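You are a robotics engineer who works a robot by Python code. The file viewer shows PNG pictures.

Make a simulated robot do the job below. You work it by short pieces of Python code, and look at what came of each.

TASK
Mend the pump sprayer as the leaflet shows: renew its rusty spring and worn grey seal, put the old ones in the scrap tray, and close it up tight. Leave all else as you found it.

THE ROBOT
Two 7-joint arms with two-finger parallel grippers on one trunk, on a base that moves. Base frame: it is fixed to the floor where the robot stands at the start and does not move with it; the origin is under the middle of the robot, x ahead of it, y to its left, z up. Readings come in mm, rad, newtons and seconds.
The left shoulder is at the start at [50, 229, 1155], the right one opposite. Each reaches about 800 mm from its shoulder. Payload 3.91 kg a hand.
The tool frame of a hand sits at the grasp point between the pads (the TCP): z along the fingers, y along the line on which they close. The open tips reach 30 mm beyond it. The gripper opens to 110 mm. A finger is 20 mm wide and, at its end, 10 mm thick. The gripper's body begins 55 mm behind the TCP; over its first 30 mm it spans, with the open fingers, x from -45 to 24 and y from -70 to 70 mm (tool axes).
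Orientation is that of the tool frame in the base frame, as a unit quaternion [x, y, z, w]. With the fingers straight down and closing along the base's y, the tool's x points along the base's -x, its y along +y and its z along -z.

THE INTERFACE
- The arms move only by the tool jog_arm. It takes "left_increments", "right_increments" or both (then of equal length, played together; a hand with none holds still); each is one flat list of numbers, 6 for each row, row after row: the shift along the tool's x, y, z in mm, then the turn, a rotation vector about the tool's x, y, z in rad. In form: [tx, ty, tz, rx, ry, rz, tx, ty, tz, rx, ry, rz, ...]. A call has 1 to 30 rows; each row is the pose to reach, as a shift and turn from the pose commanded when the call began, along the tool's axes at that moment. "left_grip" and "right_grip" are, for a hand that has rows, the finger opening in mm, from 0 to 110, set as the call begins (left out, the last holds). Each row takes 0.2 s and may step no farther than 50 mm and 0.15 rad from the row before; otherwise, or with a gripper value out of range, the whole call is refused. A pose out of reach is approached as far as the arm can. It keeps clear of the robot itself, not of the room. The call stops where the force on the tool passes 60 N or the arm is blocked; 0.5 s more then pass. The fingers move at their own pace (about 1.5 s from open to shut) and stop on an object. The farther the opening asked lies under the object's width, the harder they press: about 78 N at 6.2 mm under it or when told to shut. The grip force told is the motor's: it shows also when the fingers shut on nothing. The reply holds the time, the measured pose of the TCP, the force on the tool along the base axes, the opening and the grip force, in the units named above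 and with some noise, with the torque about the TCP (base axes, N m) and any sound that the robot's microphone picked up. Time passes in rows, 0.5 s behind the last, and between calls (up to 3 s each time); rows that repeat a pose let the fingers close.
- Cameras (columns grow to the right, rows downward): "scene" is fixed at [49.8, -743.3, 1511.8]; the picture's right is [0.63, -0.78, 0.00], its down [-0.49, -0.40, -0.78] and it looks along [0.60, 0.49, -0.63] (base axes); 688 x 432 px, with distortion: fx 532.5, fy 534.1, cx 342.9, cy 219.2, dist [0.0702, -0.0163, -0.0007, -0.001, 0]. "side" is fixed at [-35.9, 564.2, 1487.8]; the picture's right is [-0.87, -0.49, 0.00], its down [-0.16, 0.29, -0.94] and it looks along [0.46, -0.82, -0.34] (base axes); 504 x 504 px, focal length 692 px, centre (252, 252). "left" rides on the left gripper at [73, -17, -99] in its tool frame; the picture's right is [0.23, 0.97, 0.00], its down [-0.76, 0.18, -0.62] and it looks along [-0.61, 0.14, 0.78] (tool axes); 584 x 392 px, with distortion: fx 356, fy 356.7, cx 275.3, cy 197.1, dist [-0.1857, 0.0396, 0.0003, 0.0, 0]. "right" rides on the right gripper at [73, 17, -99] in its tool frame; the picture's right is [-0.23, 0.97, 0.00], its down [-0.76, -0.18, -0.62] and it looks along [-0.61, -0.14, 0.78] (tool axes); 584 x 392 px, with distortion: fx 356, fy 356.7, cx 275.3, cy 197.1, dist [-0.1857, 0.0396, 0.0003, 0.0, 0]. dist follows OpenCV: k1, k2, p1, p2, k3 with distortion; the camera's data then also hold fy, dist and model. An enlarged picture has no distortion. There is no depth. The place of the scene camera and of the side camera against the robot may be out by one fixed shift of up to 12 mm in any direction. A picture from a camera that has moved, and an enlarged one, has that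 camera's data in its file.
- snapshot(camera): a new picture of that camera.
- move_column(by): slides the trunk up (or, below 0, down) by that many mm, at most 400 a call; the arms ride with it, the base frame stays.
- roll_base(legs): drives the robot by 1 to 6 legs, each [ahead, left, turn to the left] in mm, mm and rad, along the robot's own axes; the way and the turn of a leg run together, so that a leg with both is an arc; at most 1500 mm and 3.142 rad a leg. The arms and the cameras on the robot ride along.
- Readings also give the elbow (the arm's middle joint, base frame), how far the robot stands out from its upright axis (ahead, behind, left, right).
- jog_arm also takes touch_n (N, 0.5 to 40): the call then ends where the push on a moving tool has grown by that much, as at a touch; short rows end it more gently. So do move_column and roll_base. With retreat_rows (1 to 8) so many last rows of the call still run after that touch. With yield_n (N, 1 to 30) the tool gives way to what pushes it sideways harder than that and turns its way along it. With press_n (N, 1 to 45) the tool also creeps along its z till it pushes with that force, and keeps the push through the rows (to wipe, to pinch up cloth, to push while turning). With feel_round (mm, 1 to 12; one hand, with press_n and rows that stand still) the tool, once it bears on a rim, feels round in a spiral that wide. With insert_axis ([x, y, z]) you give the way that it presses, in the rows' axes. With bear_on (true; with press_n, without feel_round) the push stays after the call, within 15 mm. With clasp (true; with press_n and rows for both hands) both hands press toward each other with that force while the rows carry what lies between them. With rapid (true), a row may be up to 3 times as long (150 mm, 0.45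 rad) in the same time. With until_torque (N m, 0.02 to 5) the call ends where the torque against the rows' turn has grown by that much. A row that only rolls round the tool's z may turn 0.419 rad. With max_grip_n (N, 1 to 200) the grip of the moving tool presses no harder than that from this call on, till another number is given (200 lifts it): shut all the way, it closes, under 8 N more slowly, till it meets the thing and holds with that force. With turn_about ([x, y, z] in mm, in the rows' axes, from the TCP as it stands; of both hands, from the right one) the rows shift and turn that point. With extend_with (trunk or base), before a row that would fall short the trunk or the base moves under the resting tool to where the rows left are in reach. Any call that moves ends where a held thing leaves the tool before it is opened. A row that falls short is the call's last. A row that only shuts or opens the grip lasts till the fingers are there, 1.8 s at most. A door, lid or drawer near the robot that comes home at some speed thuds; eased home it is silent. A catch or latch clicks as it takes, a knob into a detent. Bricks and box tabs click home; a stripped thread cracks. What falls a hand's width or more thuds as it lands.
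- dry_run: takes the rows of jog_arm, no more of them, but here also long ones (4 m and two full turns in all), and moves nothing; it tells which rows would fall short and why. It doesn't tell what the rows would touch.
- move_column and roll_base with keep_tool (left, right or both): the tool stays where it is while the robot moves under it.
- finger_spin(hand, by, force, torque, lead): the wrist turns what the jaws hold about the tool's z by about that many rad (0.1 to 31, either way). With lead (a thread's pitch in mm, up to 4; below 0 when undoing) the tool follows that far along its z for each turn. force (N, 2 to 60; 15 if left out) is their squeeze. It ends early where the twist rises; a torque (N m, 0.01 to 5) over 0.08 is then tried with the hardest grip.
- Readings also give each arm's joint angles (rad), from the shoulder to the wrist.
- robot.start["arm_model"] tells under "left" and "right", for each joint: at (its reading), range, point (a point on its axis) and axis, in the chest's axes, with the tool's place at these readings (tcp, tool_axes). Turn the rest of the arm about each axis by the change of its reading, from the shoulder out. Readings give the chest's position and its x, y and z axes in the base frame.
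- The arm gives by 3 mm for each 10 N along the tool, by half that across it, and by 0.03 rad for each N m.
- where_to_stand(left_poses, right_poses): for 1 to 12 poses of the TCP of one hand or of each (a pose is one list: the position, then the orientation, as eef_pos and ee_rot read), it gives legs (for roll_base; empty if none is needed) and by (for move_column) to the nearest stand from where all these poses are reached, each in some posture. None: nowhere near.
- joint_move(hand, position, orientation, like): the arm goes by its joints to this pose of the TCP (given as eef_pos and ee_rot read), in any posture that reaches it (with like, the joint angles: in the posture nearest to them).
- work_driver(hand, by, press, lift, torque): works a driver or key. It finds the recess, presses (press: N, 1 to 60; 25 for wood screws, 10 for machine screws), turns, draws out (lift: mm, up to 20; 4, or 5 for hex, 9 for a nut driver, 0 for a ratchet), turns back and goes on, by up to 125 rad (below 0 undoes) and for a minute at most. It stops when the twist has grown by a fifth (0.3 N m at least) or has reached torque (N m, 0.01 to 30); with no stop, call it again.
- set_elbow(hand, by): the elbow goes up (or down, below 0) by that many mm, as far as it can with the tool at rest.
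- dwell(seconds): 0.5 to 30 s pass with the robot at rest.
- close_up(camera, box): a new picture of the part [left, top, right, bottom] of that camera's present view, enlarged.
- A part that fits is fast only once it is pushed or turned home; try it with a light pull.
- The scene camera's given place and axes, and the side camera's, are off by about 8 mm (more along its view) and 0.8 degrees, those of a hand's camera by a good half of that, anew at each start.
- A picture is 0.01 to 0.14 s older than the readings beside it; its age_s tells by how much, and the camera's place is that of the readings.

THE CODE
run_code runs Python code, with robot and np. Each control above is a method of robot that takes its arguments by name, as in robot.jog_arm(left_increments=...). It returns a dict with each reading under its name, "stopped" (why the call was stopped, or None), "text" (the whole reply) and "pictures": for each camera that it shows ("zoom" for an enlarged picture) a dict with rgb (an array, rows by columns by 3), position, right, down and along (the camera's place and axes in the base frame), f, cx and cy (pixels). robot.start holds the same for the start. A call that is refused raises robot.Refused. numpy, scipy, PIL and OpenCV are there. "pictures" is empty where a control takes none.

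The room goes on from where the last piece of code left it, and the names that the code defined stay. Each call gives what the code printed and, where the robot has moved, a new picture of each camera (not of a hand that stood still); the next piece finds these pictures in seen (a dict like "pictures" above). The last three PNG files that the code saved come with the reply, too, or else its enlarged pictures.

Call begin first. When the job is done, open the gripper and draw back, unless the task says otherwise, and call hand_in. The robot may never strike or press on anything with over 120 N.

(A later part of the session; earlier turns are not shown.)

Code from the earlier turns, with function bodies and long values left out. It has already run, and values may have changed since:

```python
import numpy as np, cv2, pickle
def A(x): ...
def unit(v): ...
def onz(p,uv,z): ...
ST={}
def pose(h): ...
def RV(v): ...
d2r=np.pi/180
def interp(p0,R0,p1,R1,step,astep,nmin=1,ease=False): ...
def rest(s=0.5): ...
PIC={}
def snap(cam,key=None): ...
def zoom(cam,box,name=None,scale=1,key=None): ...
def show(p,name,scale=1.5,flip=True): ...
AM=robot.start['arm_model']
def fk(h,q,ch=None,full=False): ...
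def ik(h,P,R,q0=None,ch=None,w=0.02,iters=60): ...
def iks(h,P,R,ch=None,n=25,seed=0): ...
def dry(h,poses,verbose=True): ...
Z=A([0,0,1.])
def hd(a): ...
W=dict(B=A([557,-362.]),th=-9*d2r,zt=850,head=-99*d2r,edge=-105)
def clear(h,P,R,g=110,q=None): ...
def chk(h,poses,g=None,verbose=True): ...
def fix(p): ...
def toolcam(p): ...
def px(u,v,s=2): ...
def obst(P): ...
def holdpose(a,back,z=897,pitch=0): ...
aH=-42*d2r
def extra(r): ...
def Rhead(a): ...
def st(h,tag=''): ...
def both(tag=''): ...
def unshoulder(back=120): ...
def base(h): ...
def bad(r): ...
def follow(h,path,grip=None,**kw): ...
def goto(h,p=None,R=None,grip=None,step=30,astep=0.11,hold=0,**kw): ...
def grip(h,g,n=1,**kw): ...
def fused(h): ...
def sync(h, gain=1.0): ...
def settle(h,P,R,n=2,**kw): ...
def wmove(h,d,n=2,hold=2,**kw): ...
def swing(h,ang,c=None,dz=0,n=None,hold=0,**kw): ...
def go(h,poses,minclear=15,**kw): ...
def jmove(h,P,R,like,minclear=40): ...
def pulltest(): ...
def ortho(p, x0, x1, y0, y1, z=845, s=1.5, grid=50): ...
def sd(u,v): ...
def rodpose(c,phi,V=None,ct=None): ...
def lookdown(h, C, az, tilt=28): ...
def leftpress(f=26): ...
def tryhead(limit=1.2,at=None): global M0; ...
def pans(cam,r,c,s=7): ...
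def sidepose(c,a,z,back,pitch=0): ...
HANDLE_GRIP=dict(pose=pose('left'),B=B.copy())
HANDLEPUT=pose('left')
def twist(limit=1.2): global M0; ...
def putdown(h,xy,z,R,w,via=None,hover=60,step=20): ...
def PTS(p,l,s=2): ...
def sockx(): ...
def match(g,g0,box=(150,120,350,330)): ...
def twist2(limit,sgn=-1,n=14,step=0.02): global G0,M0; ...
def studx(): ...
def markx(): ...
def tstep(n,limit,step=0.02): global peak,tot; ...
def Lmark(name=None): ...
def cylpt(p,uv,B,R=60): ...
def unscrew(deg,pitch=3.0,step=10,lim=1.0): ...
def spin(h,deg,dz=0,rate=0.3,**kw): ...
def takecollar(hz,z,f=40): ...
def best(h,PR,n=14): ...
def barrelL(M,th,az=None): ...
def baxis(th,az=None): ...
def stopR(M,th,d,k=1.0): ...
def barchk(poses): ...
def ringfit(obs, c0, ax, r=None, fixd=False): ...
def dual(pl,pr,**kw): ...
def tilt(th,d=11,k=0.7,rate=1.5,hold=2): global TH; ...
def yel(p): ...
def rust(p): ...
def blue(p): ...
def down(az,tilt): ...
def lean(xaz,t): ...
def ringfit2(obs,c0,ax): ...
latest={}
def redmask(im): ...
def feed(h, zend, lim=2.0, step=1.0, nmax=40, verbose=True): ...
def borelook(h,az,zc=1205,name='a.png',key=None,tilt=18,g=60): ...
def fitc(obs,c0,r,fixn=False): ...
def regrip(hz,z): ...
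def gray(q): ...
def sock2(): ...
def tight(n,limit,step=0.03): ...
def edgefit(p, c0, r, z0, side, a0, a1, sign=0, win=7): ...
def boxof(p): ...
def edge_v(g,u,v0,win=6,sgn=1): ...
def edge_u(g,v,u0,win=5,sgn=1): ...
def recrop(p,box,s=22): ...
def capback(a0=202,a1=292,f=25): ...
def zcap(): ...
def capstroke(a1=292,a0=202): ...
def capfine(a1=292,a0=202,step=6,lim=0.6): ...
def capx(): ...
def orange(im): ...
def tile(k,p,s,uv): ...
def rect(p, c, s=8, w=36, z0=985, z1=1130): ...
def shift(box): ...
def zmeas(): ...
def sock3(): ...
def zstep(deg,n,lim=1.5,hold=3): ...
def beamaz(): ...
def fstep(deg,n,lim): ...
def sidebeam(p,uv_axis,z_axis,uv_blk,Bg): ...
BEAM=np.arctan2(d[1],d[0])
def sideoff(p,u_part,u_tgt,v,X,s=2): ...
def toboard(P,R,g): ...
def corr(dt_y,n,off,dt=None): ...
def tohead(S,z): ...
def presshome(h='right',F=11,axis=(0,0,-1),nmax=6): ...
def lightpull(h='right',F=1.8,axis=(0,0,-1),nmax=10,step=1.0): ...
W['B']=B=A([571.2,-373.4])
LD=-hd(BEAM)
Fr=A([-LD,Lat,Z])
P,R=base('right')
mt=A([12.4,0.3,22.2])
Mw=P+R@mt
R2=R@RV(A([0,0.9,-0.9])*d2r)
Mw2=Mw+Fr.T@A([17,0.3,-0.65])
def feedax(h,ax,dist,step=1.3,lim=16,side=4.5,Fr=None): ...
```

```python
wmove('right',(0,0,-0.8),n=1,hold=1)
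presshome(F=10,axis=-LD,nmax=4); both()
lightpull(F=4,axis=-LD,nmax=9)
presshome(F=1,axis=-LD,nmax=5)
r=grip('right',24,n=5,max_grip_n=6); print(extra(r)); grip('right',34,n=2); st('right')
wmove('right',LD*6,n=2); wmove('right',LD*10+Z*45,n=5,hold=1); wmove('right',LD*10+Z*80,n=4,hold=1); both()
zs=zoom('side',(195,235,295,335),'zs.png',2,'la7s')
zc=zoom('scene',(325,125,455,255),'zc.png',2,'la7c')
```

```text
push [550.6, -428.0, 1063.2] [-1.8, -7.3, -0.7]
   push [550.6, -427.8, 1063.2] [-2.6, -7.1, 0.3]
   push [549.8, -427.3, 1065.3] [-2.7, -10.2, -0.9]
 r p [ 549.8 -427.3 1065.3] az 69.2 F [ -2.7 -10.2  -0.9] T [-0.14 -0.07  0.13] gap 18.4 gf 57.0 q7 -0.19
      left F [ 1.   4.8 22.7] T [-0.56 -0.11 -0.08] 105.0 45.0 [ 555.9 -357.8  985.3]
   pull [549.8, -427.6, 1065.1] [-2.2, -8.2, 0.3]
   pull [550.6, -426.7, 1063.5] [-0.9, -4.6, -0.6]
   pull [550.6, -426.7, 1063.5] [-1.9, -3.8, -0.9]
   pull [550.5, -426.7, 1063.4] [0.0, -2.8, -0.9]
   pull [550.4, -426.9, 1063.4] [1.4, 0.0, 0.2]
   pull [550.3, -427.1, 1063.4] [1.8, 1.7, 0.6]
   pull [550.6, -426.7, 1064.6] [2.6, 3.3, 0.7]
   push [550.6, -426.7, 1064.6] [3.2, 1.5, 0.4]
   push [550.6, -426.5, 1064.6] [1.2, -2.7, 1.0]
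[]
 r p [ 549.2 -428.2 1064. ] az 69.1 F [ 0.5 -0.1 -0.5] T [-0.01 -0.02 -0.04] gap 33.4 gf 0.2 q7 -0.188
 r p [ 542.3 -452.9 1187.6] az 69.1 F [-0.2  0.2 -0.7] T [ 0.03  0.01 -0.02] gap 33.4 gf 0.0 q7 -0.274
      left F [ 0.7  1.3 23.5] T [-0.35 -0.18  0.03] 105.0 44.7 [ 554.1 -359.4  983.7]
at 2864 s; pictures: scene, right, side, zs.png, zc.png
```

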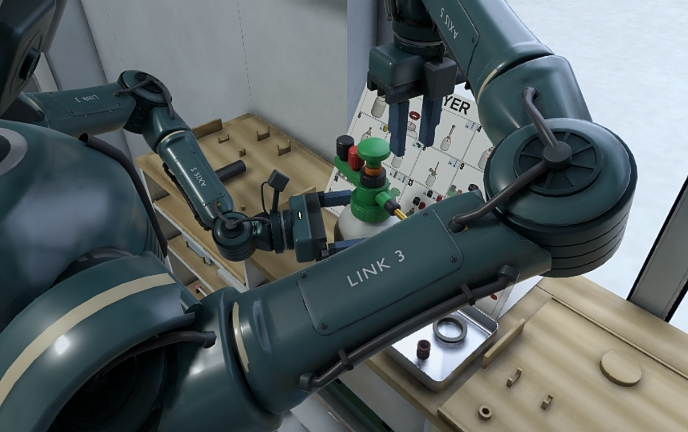

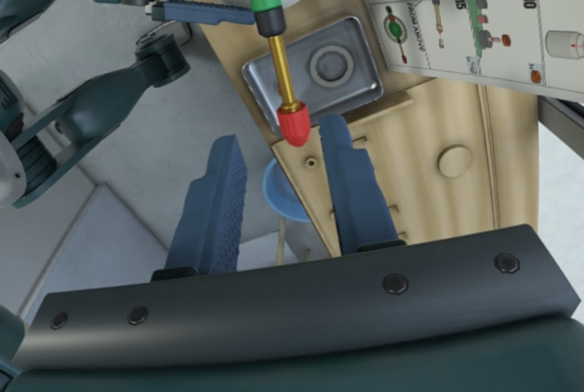

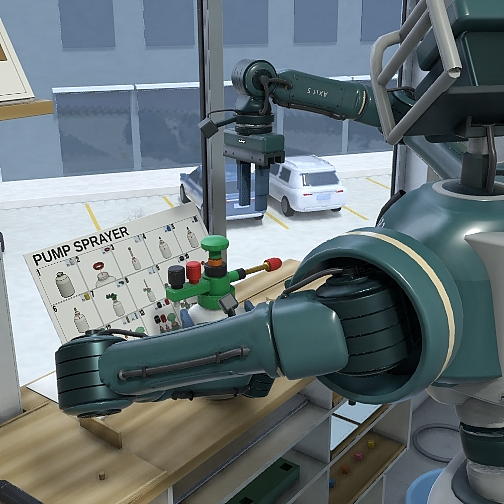

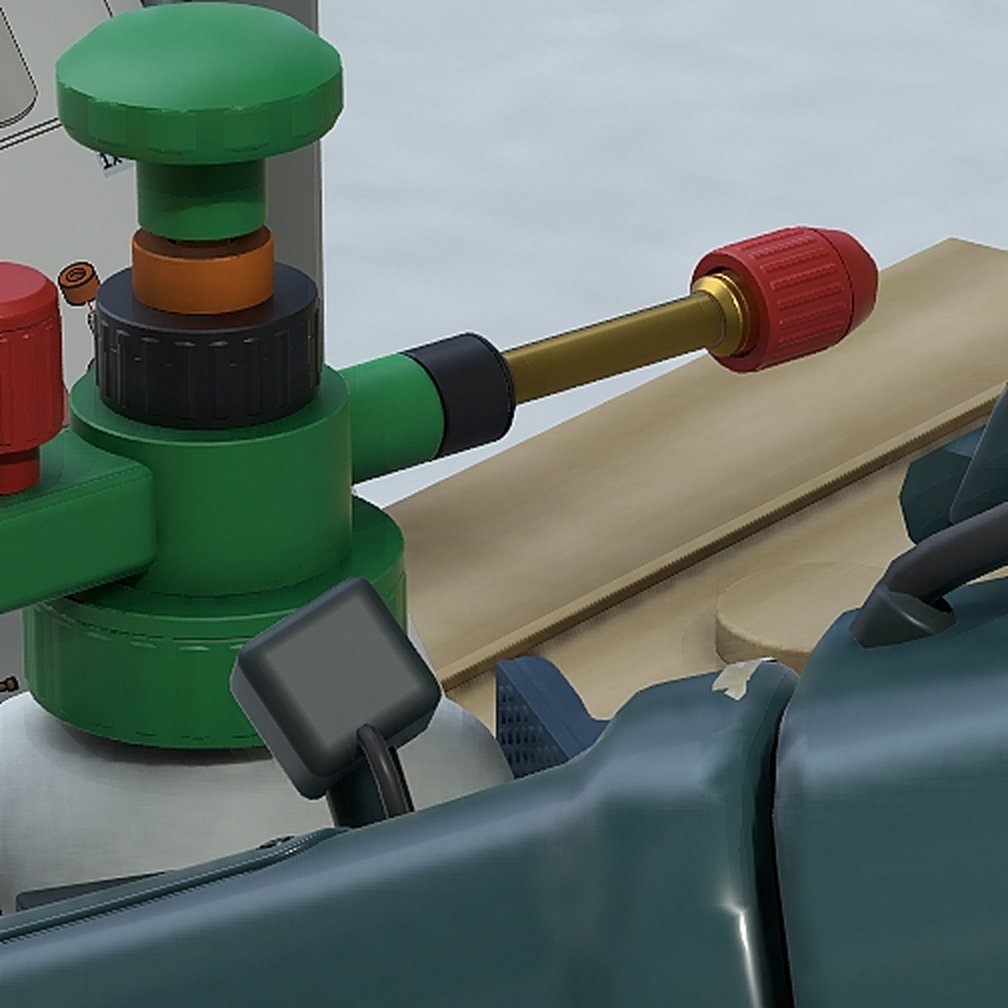

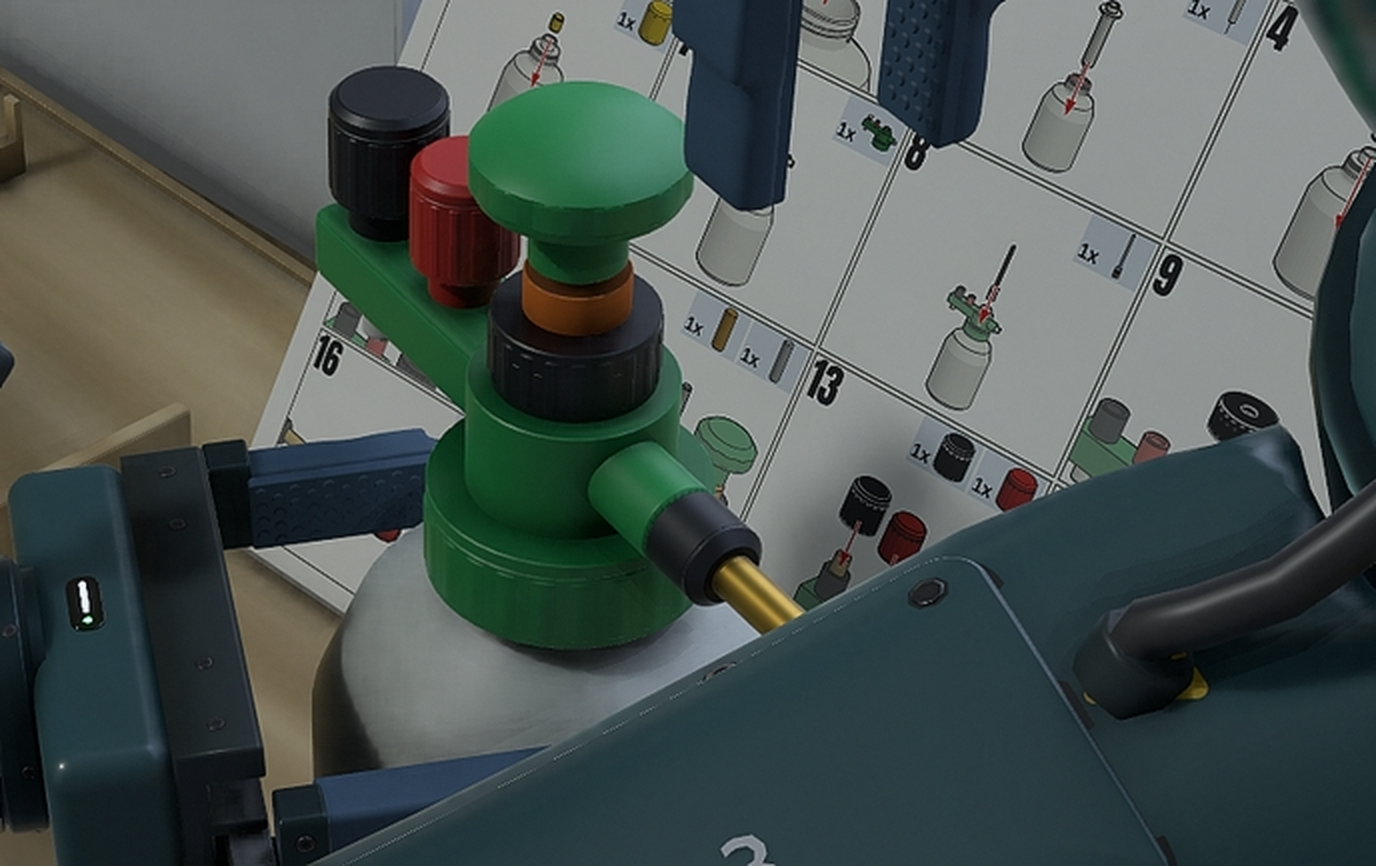

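```python
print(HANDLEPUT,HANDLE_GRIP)
W['head']=BEAM-np.pi; W['skip']=()
pathL=[holdpose(aH,66,z=990),holdpose(aH,78,z=992,pitch=12*d2r),holdpose(aH,95,z=1000,pitch=28*d2r),(A([545,-220,1090]),down(-25,50)),(A([620,-90,1050]),down(5,25))]
chk('left',pathL,110); chk('left',pathL[1:],50)
Hc=B+80.5*hd(BEAM)[:2]; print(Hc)
W['skip']=('handle',)
for a in(-70,-80,-90,-100,-111):
    P,R=sidepose(Hc,a*d2r,980,19)
    try:
        sols=iks('left',P,R); print(a,[ (np.round(s[0],2) if isinstance(s,tuple) else np.round(s,2)) for s in sols[:2]], clear('left',P,R,27)[:3])
    except Exception as e: print(a,e)
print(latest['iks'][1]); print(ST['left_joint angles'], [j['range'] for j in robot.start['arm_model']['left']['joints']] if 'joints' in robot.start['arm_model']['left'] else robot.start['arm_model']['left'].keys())
```

```text
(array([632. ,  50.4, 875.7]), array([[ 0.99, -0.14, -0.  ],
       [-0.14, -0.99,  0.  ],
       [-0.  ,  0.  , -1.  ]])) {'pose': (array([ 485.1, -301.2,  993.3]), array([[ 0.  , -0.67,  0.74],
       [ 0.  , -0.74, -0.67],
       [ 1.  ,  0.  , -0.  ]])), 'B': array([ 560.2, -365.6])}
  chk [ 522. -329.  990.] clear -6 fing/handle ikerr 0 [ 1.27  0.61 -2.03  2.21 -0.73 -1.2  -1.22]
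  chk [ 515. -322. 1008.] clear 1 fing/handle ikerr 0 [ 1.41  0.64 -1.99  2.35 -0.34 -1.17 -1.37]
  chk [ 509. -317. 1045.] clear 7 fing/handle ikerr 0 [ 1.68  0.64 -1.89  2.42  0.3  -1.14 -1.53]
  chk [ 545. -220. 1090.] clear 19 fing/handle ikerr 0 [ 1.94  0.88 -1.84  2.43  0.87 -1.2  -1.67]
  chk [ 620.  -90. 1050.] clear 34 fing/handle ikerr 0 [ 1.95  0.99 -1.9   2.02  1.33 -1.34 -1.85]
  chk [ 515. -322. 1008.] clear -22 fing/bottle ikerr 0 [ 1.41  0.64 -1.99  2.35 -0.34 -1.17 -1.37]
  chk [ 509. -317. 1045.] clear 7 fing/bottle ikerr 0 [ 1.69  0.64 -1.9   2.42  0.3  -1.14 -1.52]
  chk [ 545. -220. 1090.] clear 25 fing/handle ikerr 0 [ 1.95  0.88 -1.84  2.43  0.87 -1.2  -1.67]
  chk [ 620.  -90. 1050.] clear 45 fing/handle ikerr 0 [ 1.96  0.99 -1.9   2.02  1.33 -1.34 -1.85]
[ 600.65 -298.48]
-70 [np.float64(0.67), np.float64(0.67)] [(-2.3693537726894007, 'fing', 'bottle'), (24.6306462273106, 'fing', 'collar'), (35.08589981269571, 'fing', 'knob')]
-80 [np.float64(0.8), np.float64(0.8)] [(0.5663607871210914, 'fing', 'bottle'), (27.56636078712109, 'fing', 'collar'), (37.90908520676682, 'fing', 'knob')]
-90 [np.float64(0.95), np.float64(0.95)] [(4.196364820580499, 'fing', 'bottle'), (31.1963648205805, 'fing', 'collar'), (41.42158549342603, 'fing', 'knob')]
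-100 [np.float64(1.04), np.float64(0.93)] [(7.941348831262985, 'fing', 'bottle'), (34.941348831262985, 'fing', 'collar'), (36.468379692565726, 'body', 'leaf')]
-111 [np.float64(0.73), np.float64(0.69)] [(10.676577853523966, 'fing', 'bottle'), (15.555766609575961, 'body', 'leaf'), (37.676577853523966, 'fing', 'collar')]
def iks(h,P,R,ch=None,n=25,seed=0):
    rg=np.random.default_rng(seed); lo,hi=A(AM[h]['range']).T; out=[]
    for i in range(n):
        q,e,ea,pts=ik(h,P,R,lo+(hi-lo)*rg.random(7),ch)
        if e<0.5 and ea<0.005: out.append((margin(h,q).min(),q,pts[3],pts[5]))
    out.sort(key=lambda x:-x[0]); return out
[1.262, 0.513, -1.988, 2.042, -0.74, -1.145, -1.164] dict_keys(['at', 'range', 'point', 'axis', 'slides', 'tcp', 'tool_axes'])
at 2864 s; pictures: none, as the robot has not moved
```

```python
go('right',[(A([520,-480,1230]),Rhead(50*d2r))],minclear=10,grip=62)
unshoulder(back=68); st('left'); sync('left')
off=-hd(48*d2r)*8
pathL=[(holdpose(aH,80,z=992,pitch=12*d2r)[0]+off,holdpose(aH,80,z=992,pitch=12*d2r)[1]),(holdpose(aH,97,z=1000,pitch=28*d2r)[0]+off,holdpose(aH,97,z=1000,pitch=28*d2r)[1])]
W['skip']=()
chk('left',pathL,110); print(dry('left',pathL))
```

```text
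l p [ 519.9 -327.4  992.9] az -137.5 F [0.1 0.1 0.8] T [-0.03 -0.02 -0.02] gap 110.2 gf 0.2 q7 -1.241
  chk [ 508. -327. 1009.] clear 6 fing/handle ikerr 0 [ 1.38  0.62 -1.97  2.36 -0.35 -1.21 -1.4 ]
  chk [ 502. -322. 1046.] clear 13 fing/handle ikerr 0 [ 1.64  0.62 -1.85  2.44  0.3  -1.19 -1.54]
dry: every row is in reach
True
at 2871 s; pictures: scene, right, left, side
```

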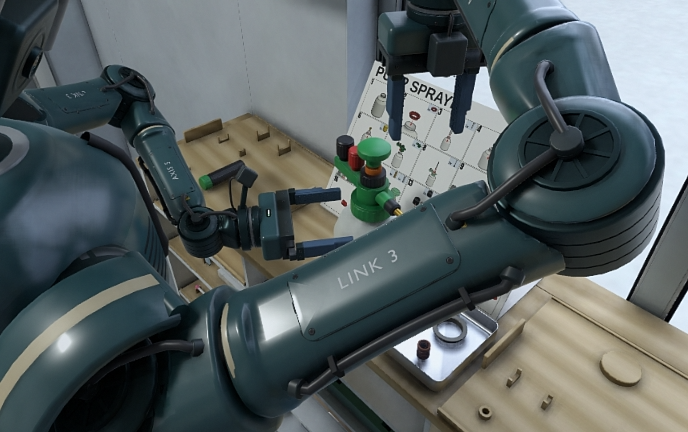

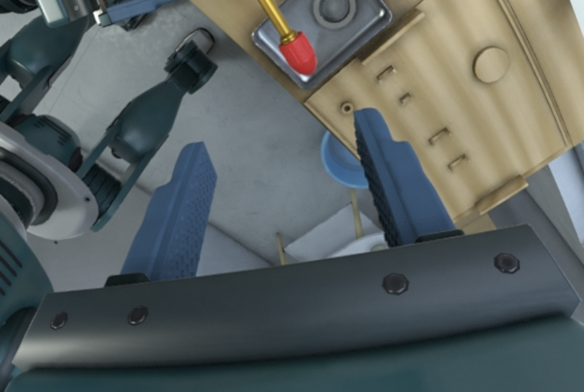

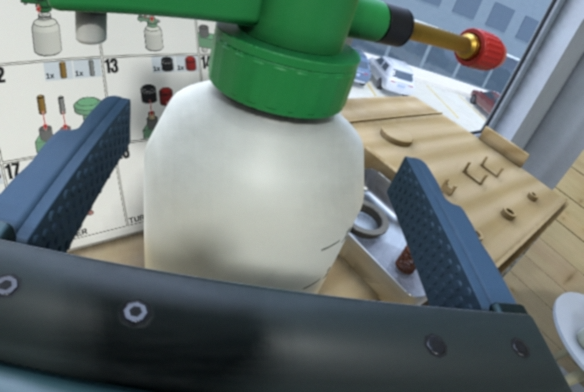

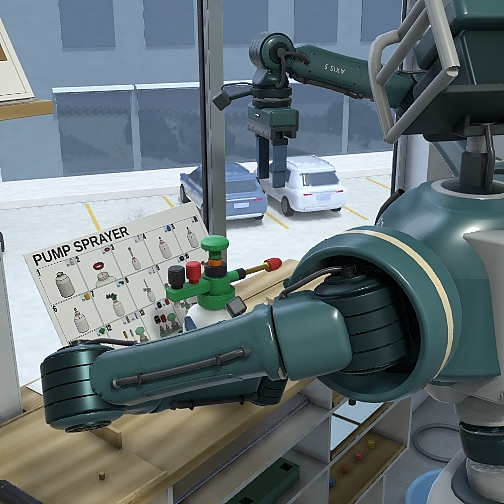

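```python
go('left',pathL,minclear=4,step=12); st('left')
grip('left',46,n=5)
RH=HANDLEPUT[1]
p2=[(A([540,-220,1090]),down(-25,50)),(A([620,-90,1050]),down(5,25)),(A([632,30,1000]),down(0,5)),(A([632,50.4,950]),RH)]
chk('left',p2,46); print(dry('left',p2))
go('left',p2[:2],minclear=8)
chk('left',p2[2:],46); print(dry('left',p2[2:]))
```

```text
l p [ 502.6 -322.6 1043.6] az -41.9 F [ 0.  -0.1  0.2] T [-0.05  0.   -0.02] gap 110.2 gf 0.1 q7 -1.531
  chk [ 540. -220. 1090.] clear 30 fing/handle ikerr 0 [ 1.9   0.88 -1.79  2.45  0.85 -1.24 -1.68]
  chk [ 620.  -90. 1050.] clear 49 fing/handle ikerr 0 [ 1.91  1.   -1.85  2.03  1.31 -1.37 -1.85]
  chk [ 632.   30. 1000.] clear 121 fing/table ikerr 0 [ 1.83  1.16 -1.89  1.69  1.61 -1.41 -2.48]
  chk [632.  50. 950.] clear 72 fing/table ikerr 0 [ 1.74  1.13 -1.93  1.57  1.64 -1.36 -2.71]
dry: every row is in reach
True
  chk [ 632.   30. 1000.] clear 121 fing/table ikerr 0 [ 1.83  1.16 -1.89  1.69  1.61 -1.41 -2.48]
  chk [632.  50. 950.] clear 72 fing/table ikerr 0 [ 1.74  1.13 -1.94  1.57  1.64 -1.36 -2.71]
dry: every row is in reach
True
at 2879 s; pictures: scene, left, side
```

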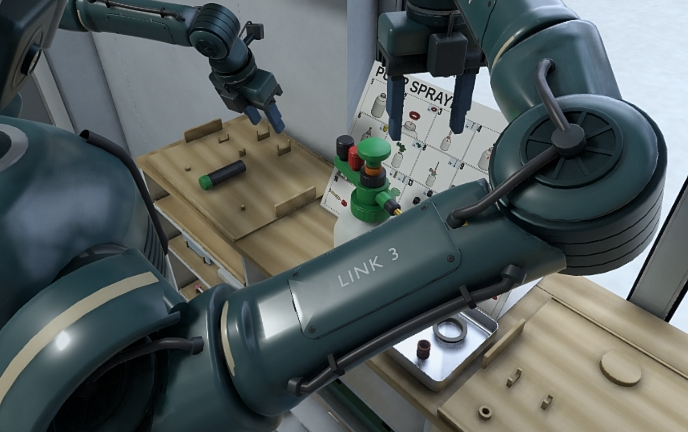

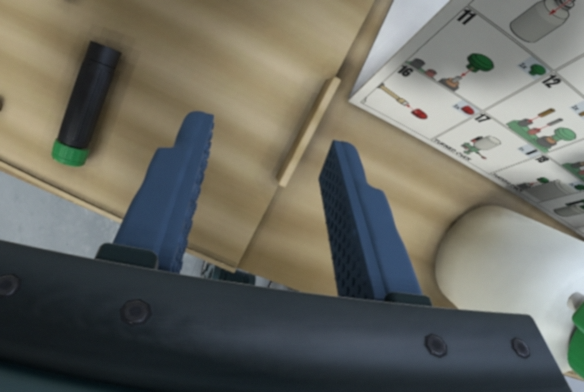

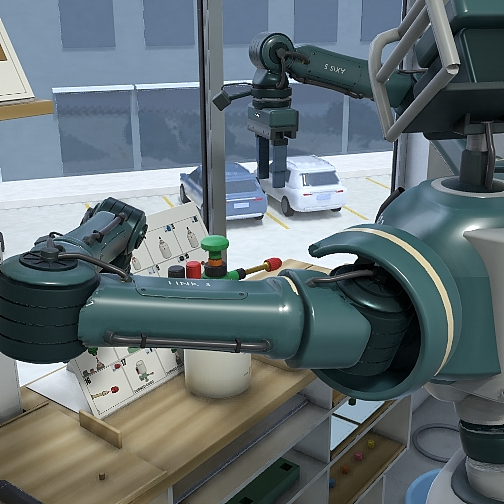

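```python
print(AM['left']['range'])
go('left',p2[2:],minclear=8)
settle('left',A([632,50.4,945]),RH); st('left'); print(ST['left_joint angles'])
p=snap('left','hh1'); show(p,'la.png',2,flip=False)
z=zoom('left',(130,0,450,215),'z.png',2,'hh1z')
```

```text
[[-1.15192, 2.96706], [-0.40143, 2.56563], [-2.56563, 2.56563], [0.03491, 2.51327], [-2.86234, 2.86234], [-2.00713, 2.00713], [-3.00197, 3.00197]]
 l p [631.8  50.  945.8] az -7.9 F [ 0.3 -0.4  0. ] T [-0.01  0.   -0.03] gap 45.6 gf 0.0 q7 -2.707
[1.758, 1.136, -1.957, 1.585, 1.646, -1.349, -2.707]
at 2884 s; pictures: scene, left, side, la.png, z.png
```

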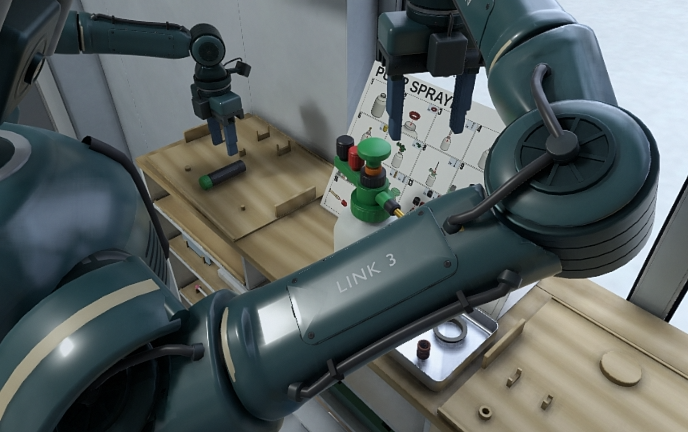

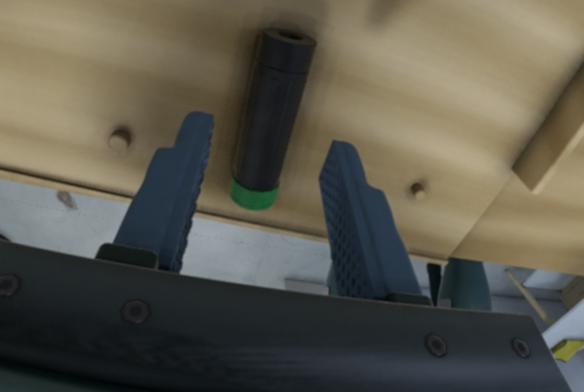

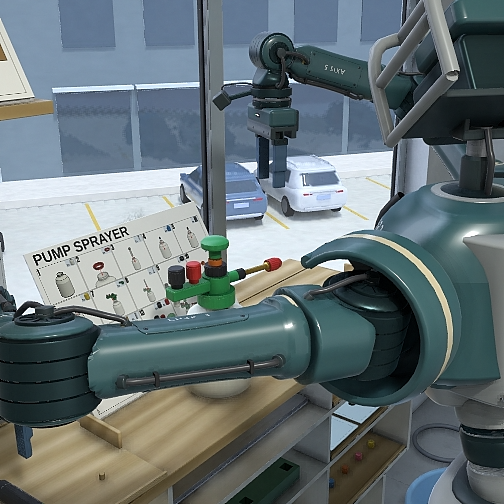

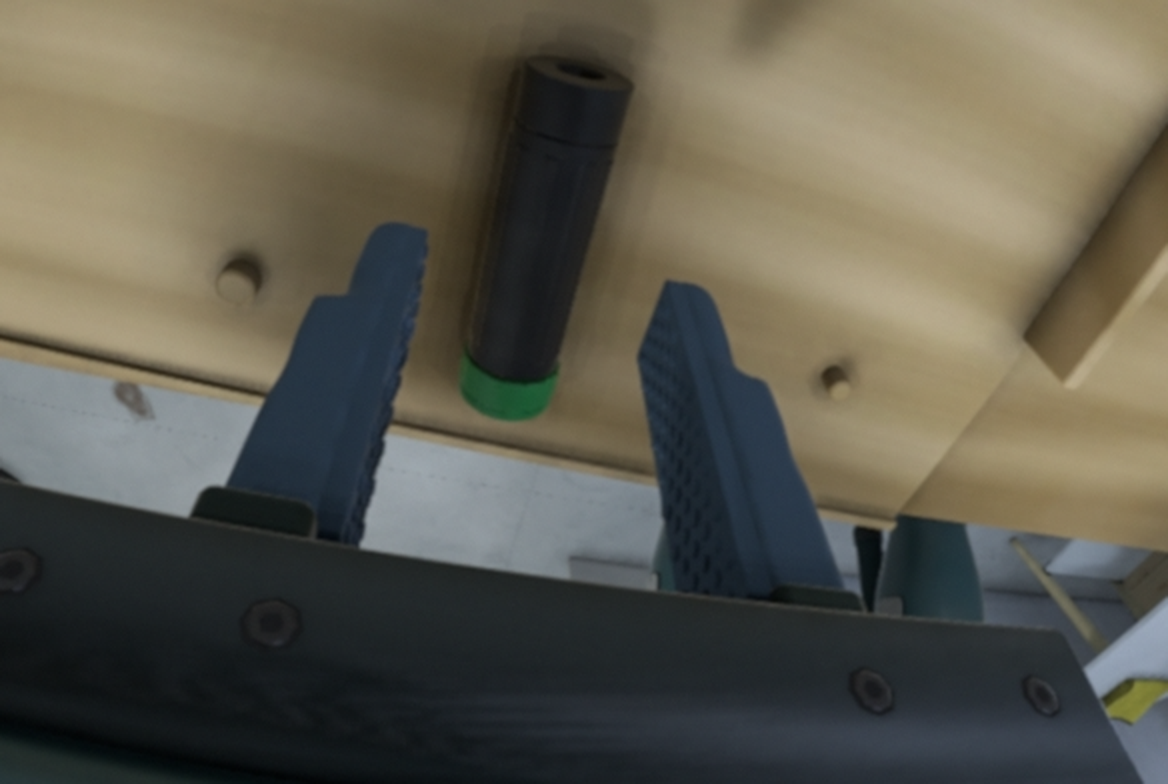

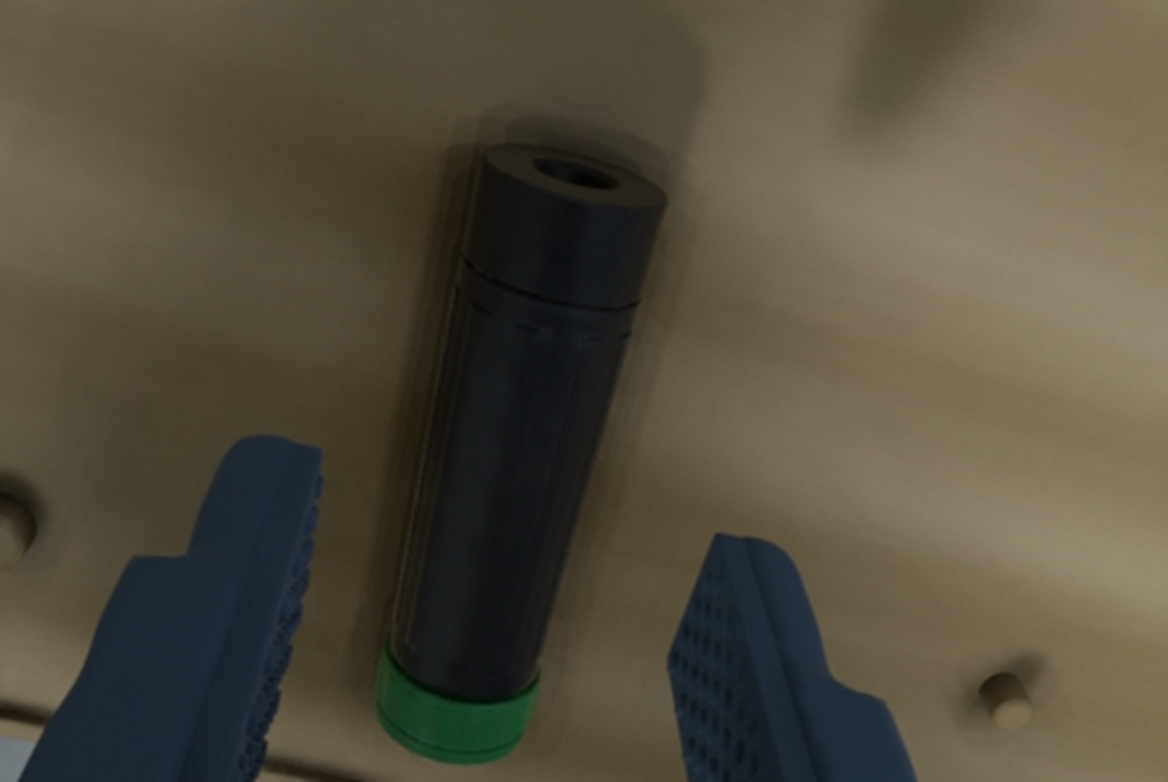

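```python
p=fix(PIC['hh1z']); m=onz(p,px(575,175,2),858.5); c=onz(p,px(462.5,664,2),859.3); d=unit((m-c)*A([1,1,0])); azH=np.arctan2(d[1],d[0])
print(m,c,np.degrees(azH),np.linalg.norm(m-c),'dia',np.linalg.norm(onz(p,px(483,152,2),858.5)-onz(p,px(667,200,2),858.5)))
R=Rhead(azH); tgt=m-d*37; tgt[2]=877.5; print(tgt)
settle('left',tgt+A([0,0,30]),R,n=1,grip=42)
r=goto('left',tgt,R,step=4,touch_n=2.5); rest(); st('left')
z=zoom('left',(150,10,450,210),'z.png',2,'hh2z')
```

```text
[662.02  43.27 858.5 ] [573.8   54.12 859.3 ] -7.011481076029704 88.88258324001896 dia 27.74477415387077
[625.29  47.78 877.5 ]
 l p [625.6  49.  876.9] az -7.0 F [-0.1 -0.1  0. ] T [ 0.01 -0.03  0.  ] gap 41.7 gf 0.1 q7 -2.665
at 2888 s; pictures: scene, left, side, z.png
```

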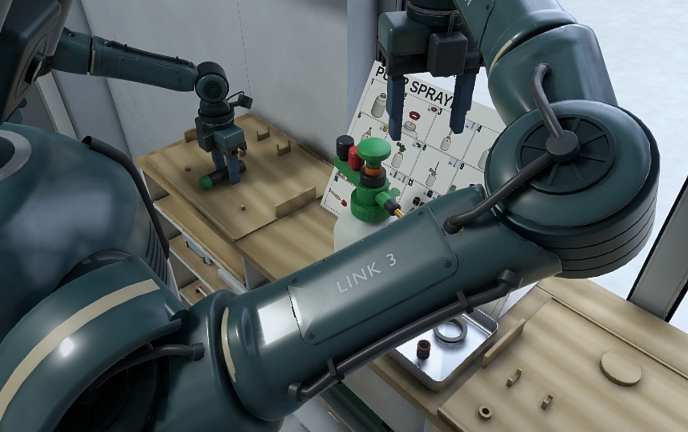

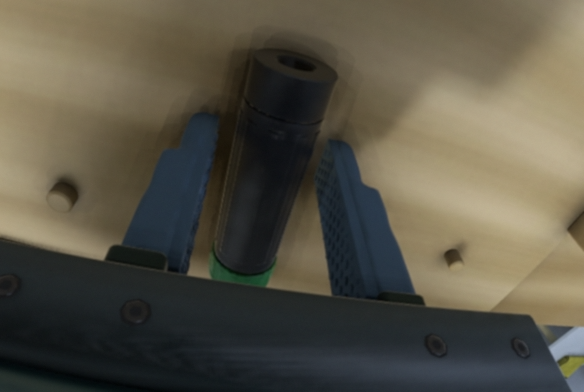

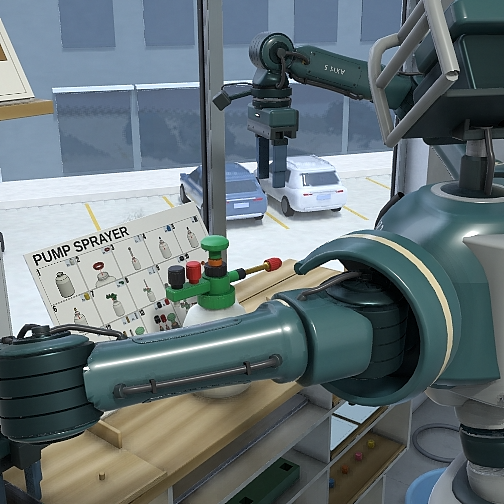

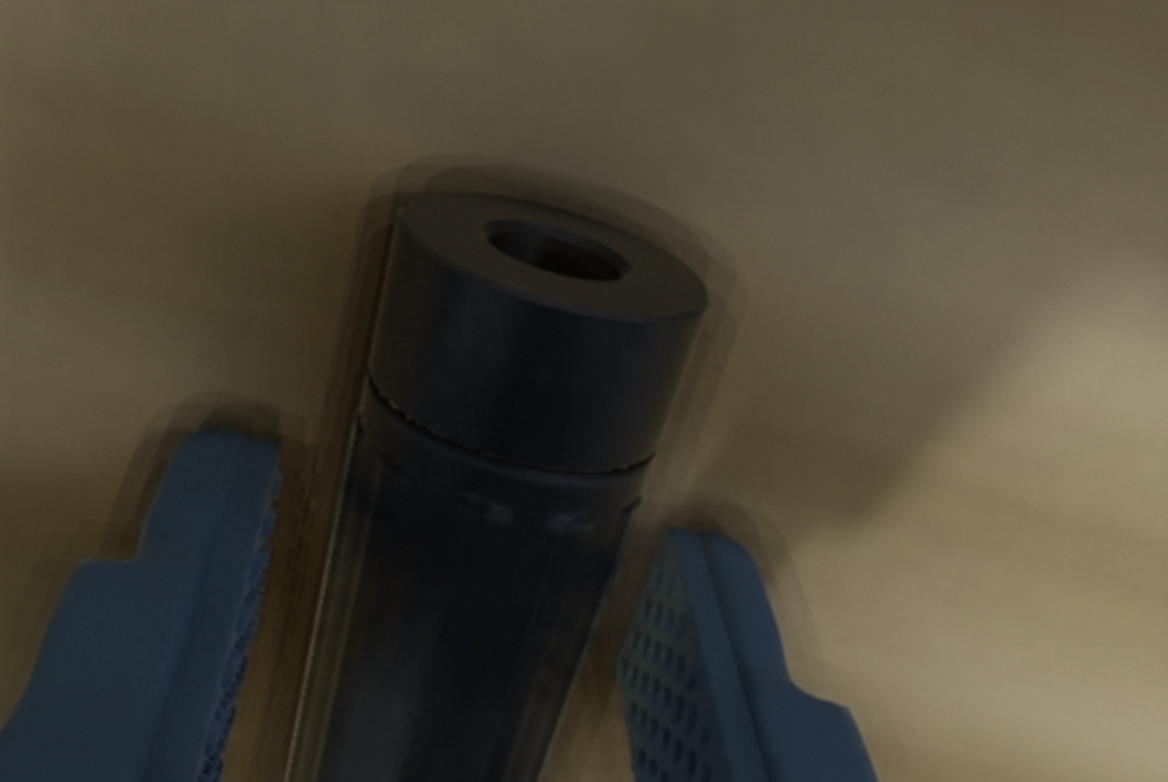

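```python
print(onz(toolcam(PIC['hh2z']),px(557,250,2),18.5))
grip('left',20,n=7,max_grip_n=6); st('left'); grip('left',12,n=4,max_grip_n=55); st('left')
wmove('left',(0,0,6),n=2,hold=1); st('left')
wmove('left',(0,0,90),n=6,hold=1); st('left')
z=zoom('left',(150,10,450,290),'z.png',2,'hh3z')
aL=-103
p3=[(A([628,20,1020]),down(0,10)),(A([632,-40,1060]),down(-5,40)),(A([628,-110,1040]),down(-50,70)),(A([620,-170,1000]),down(-90,86)),sidepose(Hc,aL*d2r,975,19+70)]
W['skip']=()
chk('left',p3,27); print(dry('left',p3))
def handlepts(P,R): return A(P)+A([[x,0,18.5] for x in np.linspace(-70,37,12)])@R.T
p0,R0=pose('left')
for P,R in p3:
    print(min((float(d.min())-15,n) for pp,rr in interp(p0,R0,P,R,20,0.1) for n,d in obst(handlepts(pp,rr)).items())); p0,R0=P,R
```

```text
[38.59  0.06 18.5 ]
 l p [625.6  49.  877. ] az -7.0 F [0.5 0.1 0.6] T [ 0.01  0.02 -0.03] gap 27.1 gf 3.8 q7 -2.665
 l p [625.6  49.  877. ] az -7.0 F [0.5 0.8 0.6] T [-0.01  0.   -0.01] gap 25.7 gf 46.1 q7 -2.665
 l p [624.1  48.2 884.1] az -7.0 F [-0.6 -0.2  0.1] T [ 0.01 -0.04 -0.02] gap 25.7 gf 46.2 q7 -2.663
 l p [623.5  47.9 973.3] az -7.0 F [ 0.3  0.6 -0.4] T [ 0.01  0.01 -0.02] gap 25.7 gf 46.6 q7 -2.663
  chk [ 628.   20. 1020.] clear 110 fing/table ikerr 0 [ 1.9   1.19 -1.9   1.79  1.57 -1.4  -2.4 ]
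  chk [ 632.  -40. 1060.] clear 148 fing/table ikerr 0 [ 1.92  1.27 -1.88  2.16  1.07 -1.15 -2.06]
  chk [ 628. -110. 1040.] clear 124 fing/leaf ikerr 0 [ 2.15  1.31 -2.49  2.08  1.33  0.03 -2.96]
  chk [ 620. -170. 1000.] clear 74 body/leaf ikerr 0 [ 1.77  0.88 -2.46  1.53  0.62  1.04 -2.38]
  chk [ 621. -212.  975.] clear 26 body/leaf ikerr 0 [ 1.6   0.66 -2.4   1.25  0.61  1.3  -2.35]
dry: every row is in reach
True
(103.23731332620241, 'table')
(127.68186531109325, 'table')
(82.76172484436594, 'fence')
(53.136313294944074, 'fence')
(40.00547679228235, 'handle')
at 2894 s; pictures: scene, left, side, z.png
```

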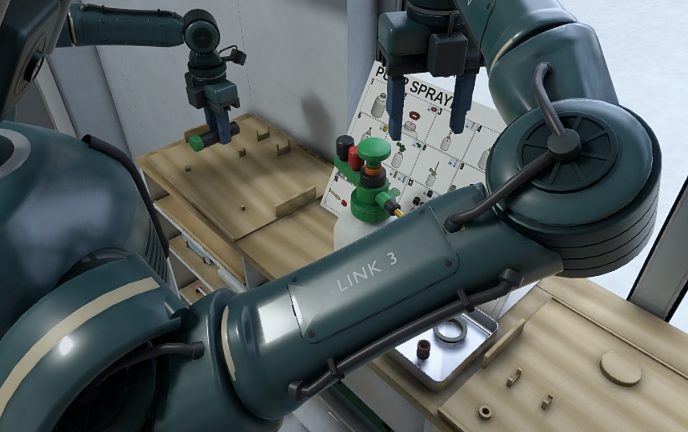

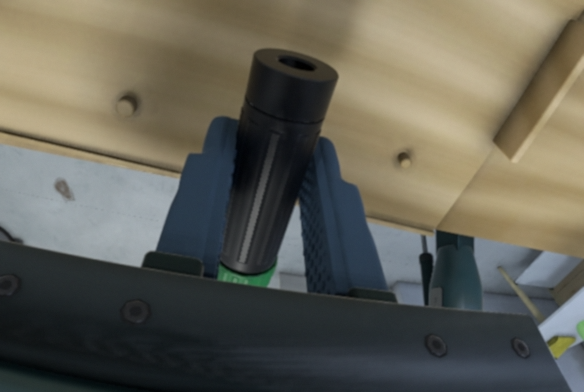

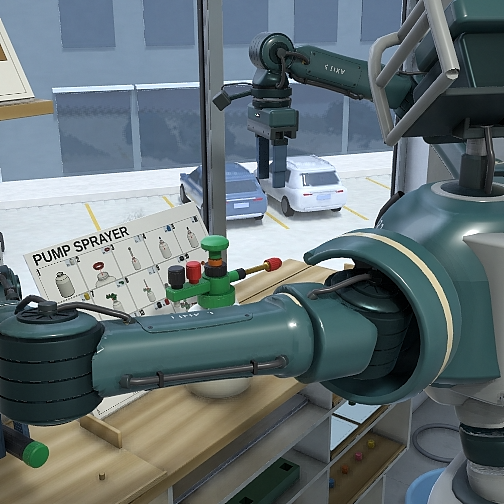

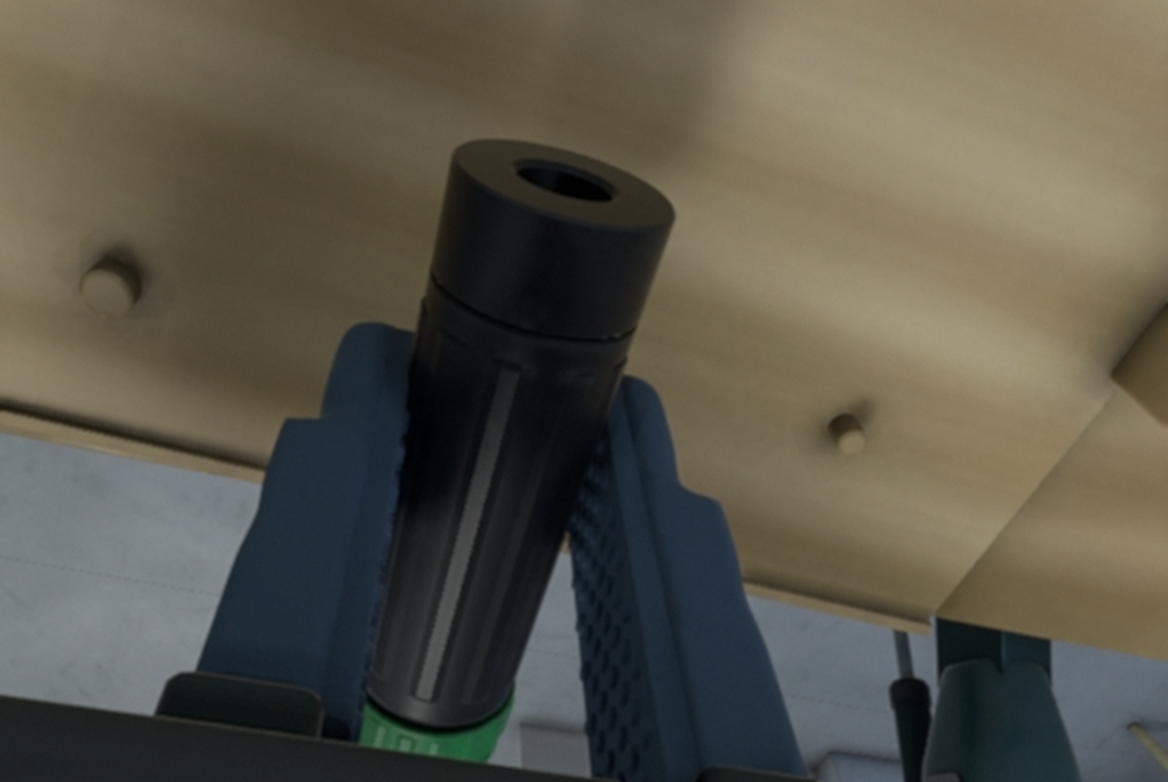

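```python
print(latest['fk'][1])
go('left',p3[:2],minclear=20); qa=A(ST['left_joint angles']); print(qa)
Pf,Rf=sidepose(Hc,aL*d2r,1010,19+110)
qb,e,ea,_=ik('left',Pf,Rf,A([1.7,0.8,-2.3,1.4,0.7,1.3,-2.35])); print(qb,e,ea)
mid=[]
for t in np.linspace(0,1,9)[1:]:
    P,R=fk('left',qa+(qb-qa)*t)[:2]; mid.append((P,R)); print(P.round(),R[:,2].round(2),R[:,0].round(2))
chk('left',mid,27); print(dry('left',mid))
```

```text
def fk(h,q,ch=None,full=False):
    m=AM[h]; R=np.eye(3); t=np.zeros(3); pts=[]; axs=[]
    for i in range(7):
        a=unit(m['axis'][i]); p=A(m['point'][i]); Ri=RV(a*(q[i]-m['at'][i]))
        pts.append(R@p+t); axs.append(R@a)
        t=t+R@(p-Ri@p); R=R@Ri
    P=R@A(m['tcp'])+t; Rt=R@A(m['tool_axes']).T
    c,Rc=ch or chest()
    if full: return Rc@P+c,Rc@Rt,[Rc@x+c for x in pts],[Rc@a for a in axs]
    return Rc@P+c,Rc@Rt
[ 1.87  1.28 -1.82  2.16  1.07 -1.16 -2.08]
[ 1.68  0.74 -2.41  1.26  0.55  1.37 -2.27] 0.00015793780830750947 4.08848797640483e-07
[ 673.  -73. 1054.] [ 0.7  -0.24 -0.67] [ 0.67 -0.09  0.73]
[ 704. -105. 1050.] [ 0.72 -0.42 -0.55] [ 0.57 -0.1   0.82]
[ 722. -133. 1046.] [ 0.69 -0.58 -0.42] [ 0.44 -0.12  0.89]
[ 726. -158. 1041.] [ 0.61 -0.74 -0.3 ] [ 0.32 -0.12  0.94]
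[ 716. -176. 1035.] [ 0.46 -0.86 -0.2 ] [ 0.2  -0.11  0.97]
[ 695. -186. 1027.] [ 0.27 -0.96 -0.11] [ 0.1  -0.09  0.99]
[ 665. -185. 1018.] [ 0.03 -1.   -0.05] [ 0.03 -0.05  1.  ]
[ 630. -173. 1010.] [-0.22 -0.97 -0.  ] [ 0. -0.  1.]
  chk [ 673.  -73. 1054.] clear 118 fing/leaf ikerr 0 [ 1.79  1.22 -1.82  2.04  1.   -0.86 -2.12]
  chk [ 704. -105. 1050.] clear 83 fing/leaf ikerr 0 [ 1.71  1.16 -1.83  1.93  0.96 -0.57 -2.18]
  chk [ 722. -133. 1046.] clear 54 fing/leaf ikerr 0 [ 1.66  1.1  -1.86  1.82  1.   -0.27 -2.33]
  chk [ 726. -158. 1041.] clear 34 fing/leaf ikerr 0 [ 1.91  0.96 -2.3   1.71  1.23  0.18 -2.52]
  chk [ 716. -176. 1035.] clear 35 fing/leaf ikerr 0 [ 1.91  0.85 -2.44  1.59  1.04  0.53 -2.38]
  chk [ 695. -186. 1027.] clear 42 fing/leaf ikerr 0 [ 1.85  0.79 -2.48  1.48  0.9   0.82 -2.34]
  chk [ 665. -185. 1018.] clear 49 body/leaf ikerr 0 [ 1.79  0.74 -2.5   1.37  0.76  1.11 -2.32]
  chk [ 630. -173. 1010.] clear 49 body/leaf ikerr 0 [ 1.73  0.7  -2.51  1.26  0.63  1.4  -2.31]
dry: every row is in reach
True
at 2896 s; pictures: scene, left, side
```

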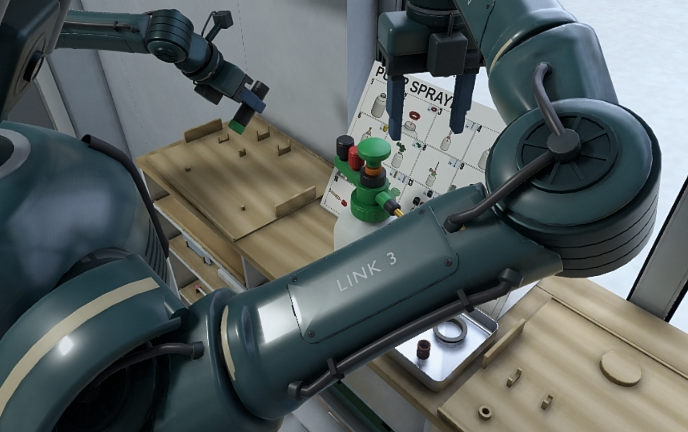

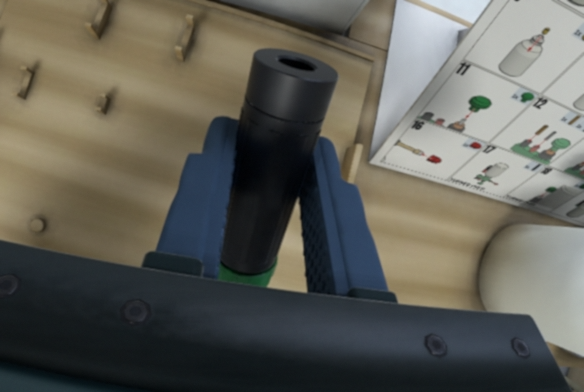

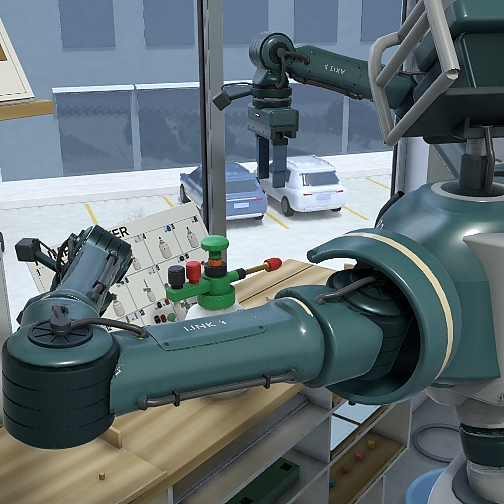

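```python
mid2=[(P+A([-55,45,15])*np.sin(np.pi*t)**0.7*(t<1),R) for t,(P,R) in zip(np.linspace(0,1,9)[1:],mid)]
c=chk('left',mid2,27); ok=dry('left',mid2)
p0,R0=pose('left'); mn=1e9
for P,R in mid2:
    v=min((float(d.min())-15,n) for pp,rr in interp(p0,R0,P,R,20,0.1) for n,d in obst(handlepts(pp,rr)).items()); p0,R0=P,R; print(v); mn=min(mn,v[0])
assert ok and c>30 and mn>35
for P,R in mid2:
    r=goto('left',P,R,step=15,astep=0.06); print(A(ST['left_eef_pos']),ST['left_joint angles'],ST['left_finger_gap'])
    if bad(r): break
```

```text
chk [ 645.  -51. 1062.] clear 153 fing/leaf ikerr 0 [ 1.82  1.34 -1.82  2.14  1.04 -0.89 -2.18]
  chk [ 661.  -70. 1062.] clear 136 fing/leaf ikerr 0 [ 1.77  1.35 -1.84  2.09  1.03 -0.6  -2.28]
  chk [ 670.  -91. 1060.] clear 119 fing/leaf ikerr 0 [ 1.73  1.33 -1.88  2.02  1.14 -0.3  -2.51]
  chk [ 671. -113. 1056.] clear 100 fing/leaf ikerr 0 [ 2.17  1.16 -2.53  1.92  1.08  0.18 -2.43]
  chk [ 664. -133. 1049.] clear 93 fing/leaf ikerr 0 [ 2.06  1.08 -2.53  1.81  0.88  0.47 -2.33]
  chk [ 652. -151. 1039.] clear 94 fing/leaf ikerr 0 [ 1.96  0.98 -2.53  1.67  0.78  0.78 -2.33]
  chk [ 636. -163. 1025.] clear 83 body/leaf ikerr 0 [ 1.85  0.87 -2.51  1.51  0.68  1.07 -2.32]
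  chk [ 630. -173. 1010.] clear 51 body/leaf ikerr 0 [ 1.71  0.72 -2.48  1.26  0.6   1.39 -2.3 ]
dry: every row is in reach
(130.59033851414847, 'fence')
(118.86638421293523, 'fence')
(108.06620345998698, 'fence')
(89.87552640035824, 'leaf')
(78.40872770281058, 'leaf')
(76.96560837863966, 'leaf')
(73.36899679572973, 'fence')
(66.9926524861795, 'fence')
[ 643.4  -49.2 1062.7] [1.822, 1.351, -1.813, 2.15, 1.044, -0.892, -2.182] 25.7
[ 659.2  -68.3 1062.3] [1.754, 1.36, -1.824, 2.091, 1.031, -0.597, -2.29] 25.7
[ 669.4  -90.8 1060.7] [1.707, 1.337, -1.859, 2.018, 1.136, -0.305, -2.512] 25.7
[ 671.4 -110.6 1057.8] [2.197, 1.161, -2.557, 1.929, 1.054, 0.18, -2.398] 25.7
[ 662.4 -132.5 1048.7] [2.032, 1.115, -2.471, 1.815, 0.798, 0.454, -2.269] 25.7
[ 650.5 -149.8 1039.6] [1.829, 1.072, -2.313, 1.682, 0.586, 0.703, -2.203] 25.7
[ 635.8 -162.6 1026.1] [1.677, 0.991, -2.194, 1.52, 0.429, 0.983, -2.155] 25.7
[ 629.  -172.3 1009.5] [1.569, 0.824, -2.159, 1.265, 0.367, 1.318, -2.15] 25.7
at 2908 s; pictures: scene, left, side
```

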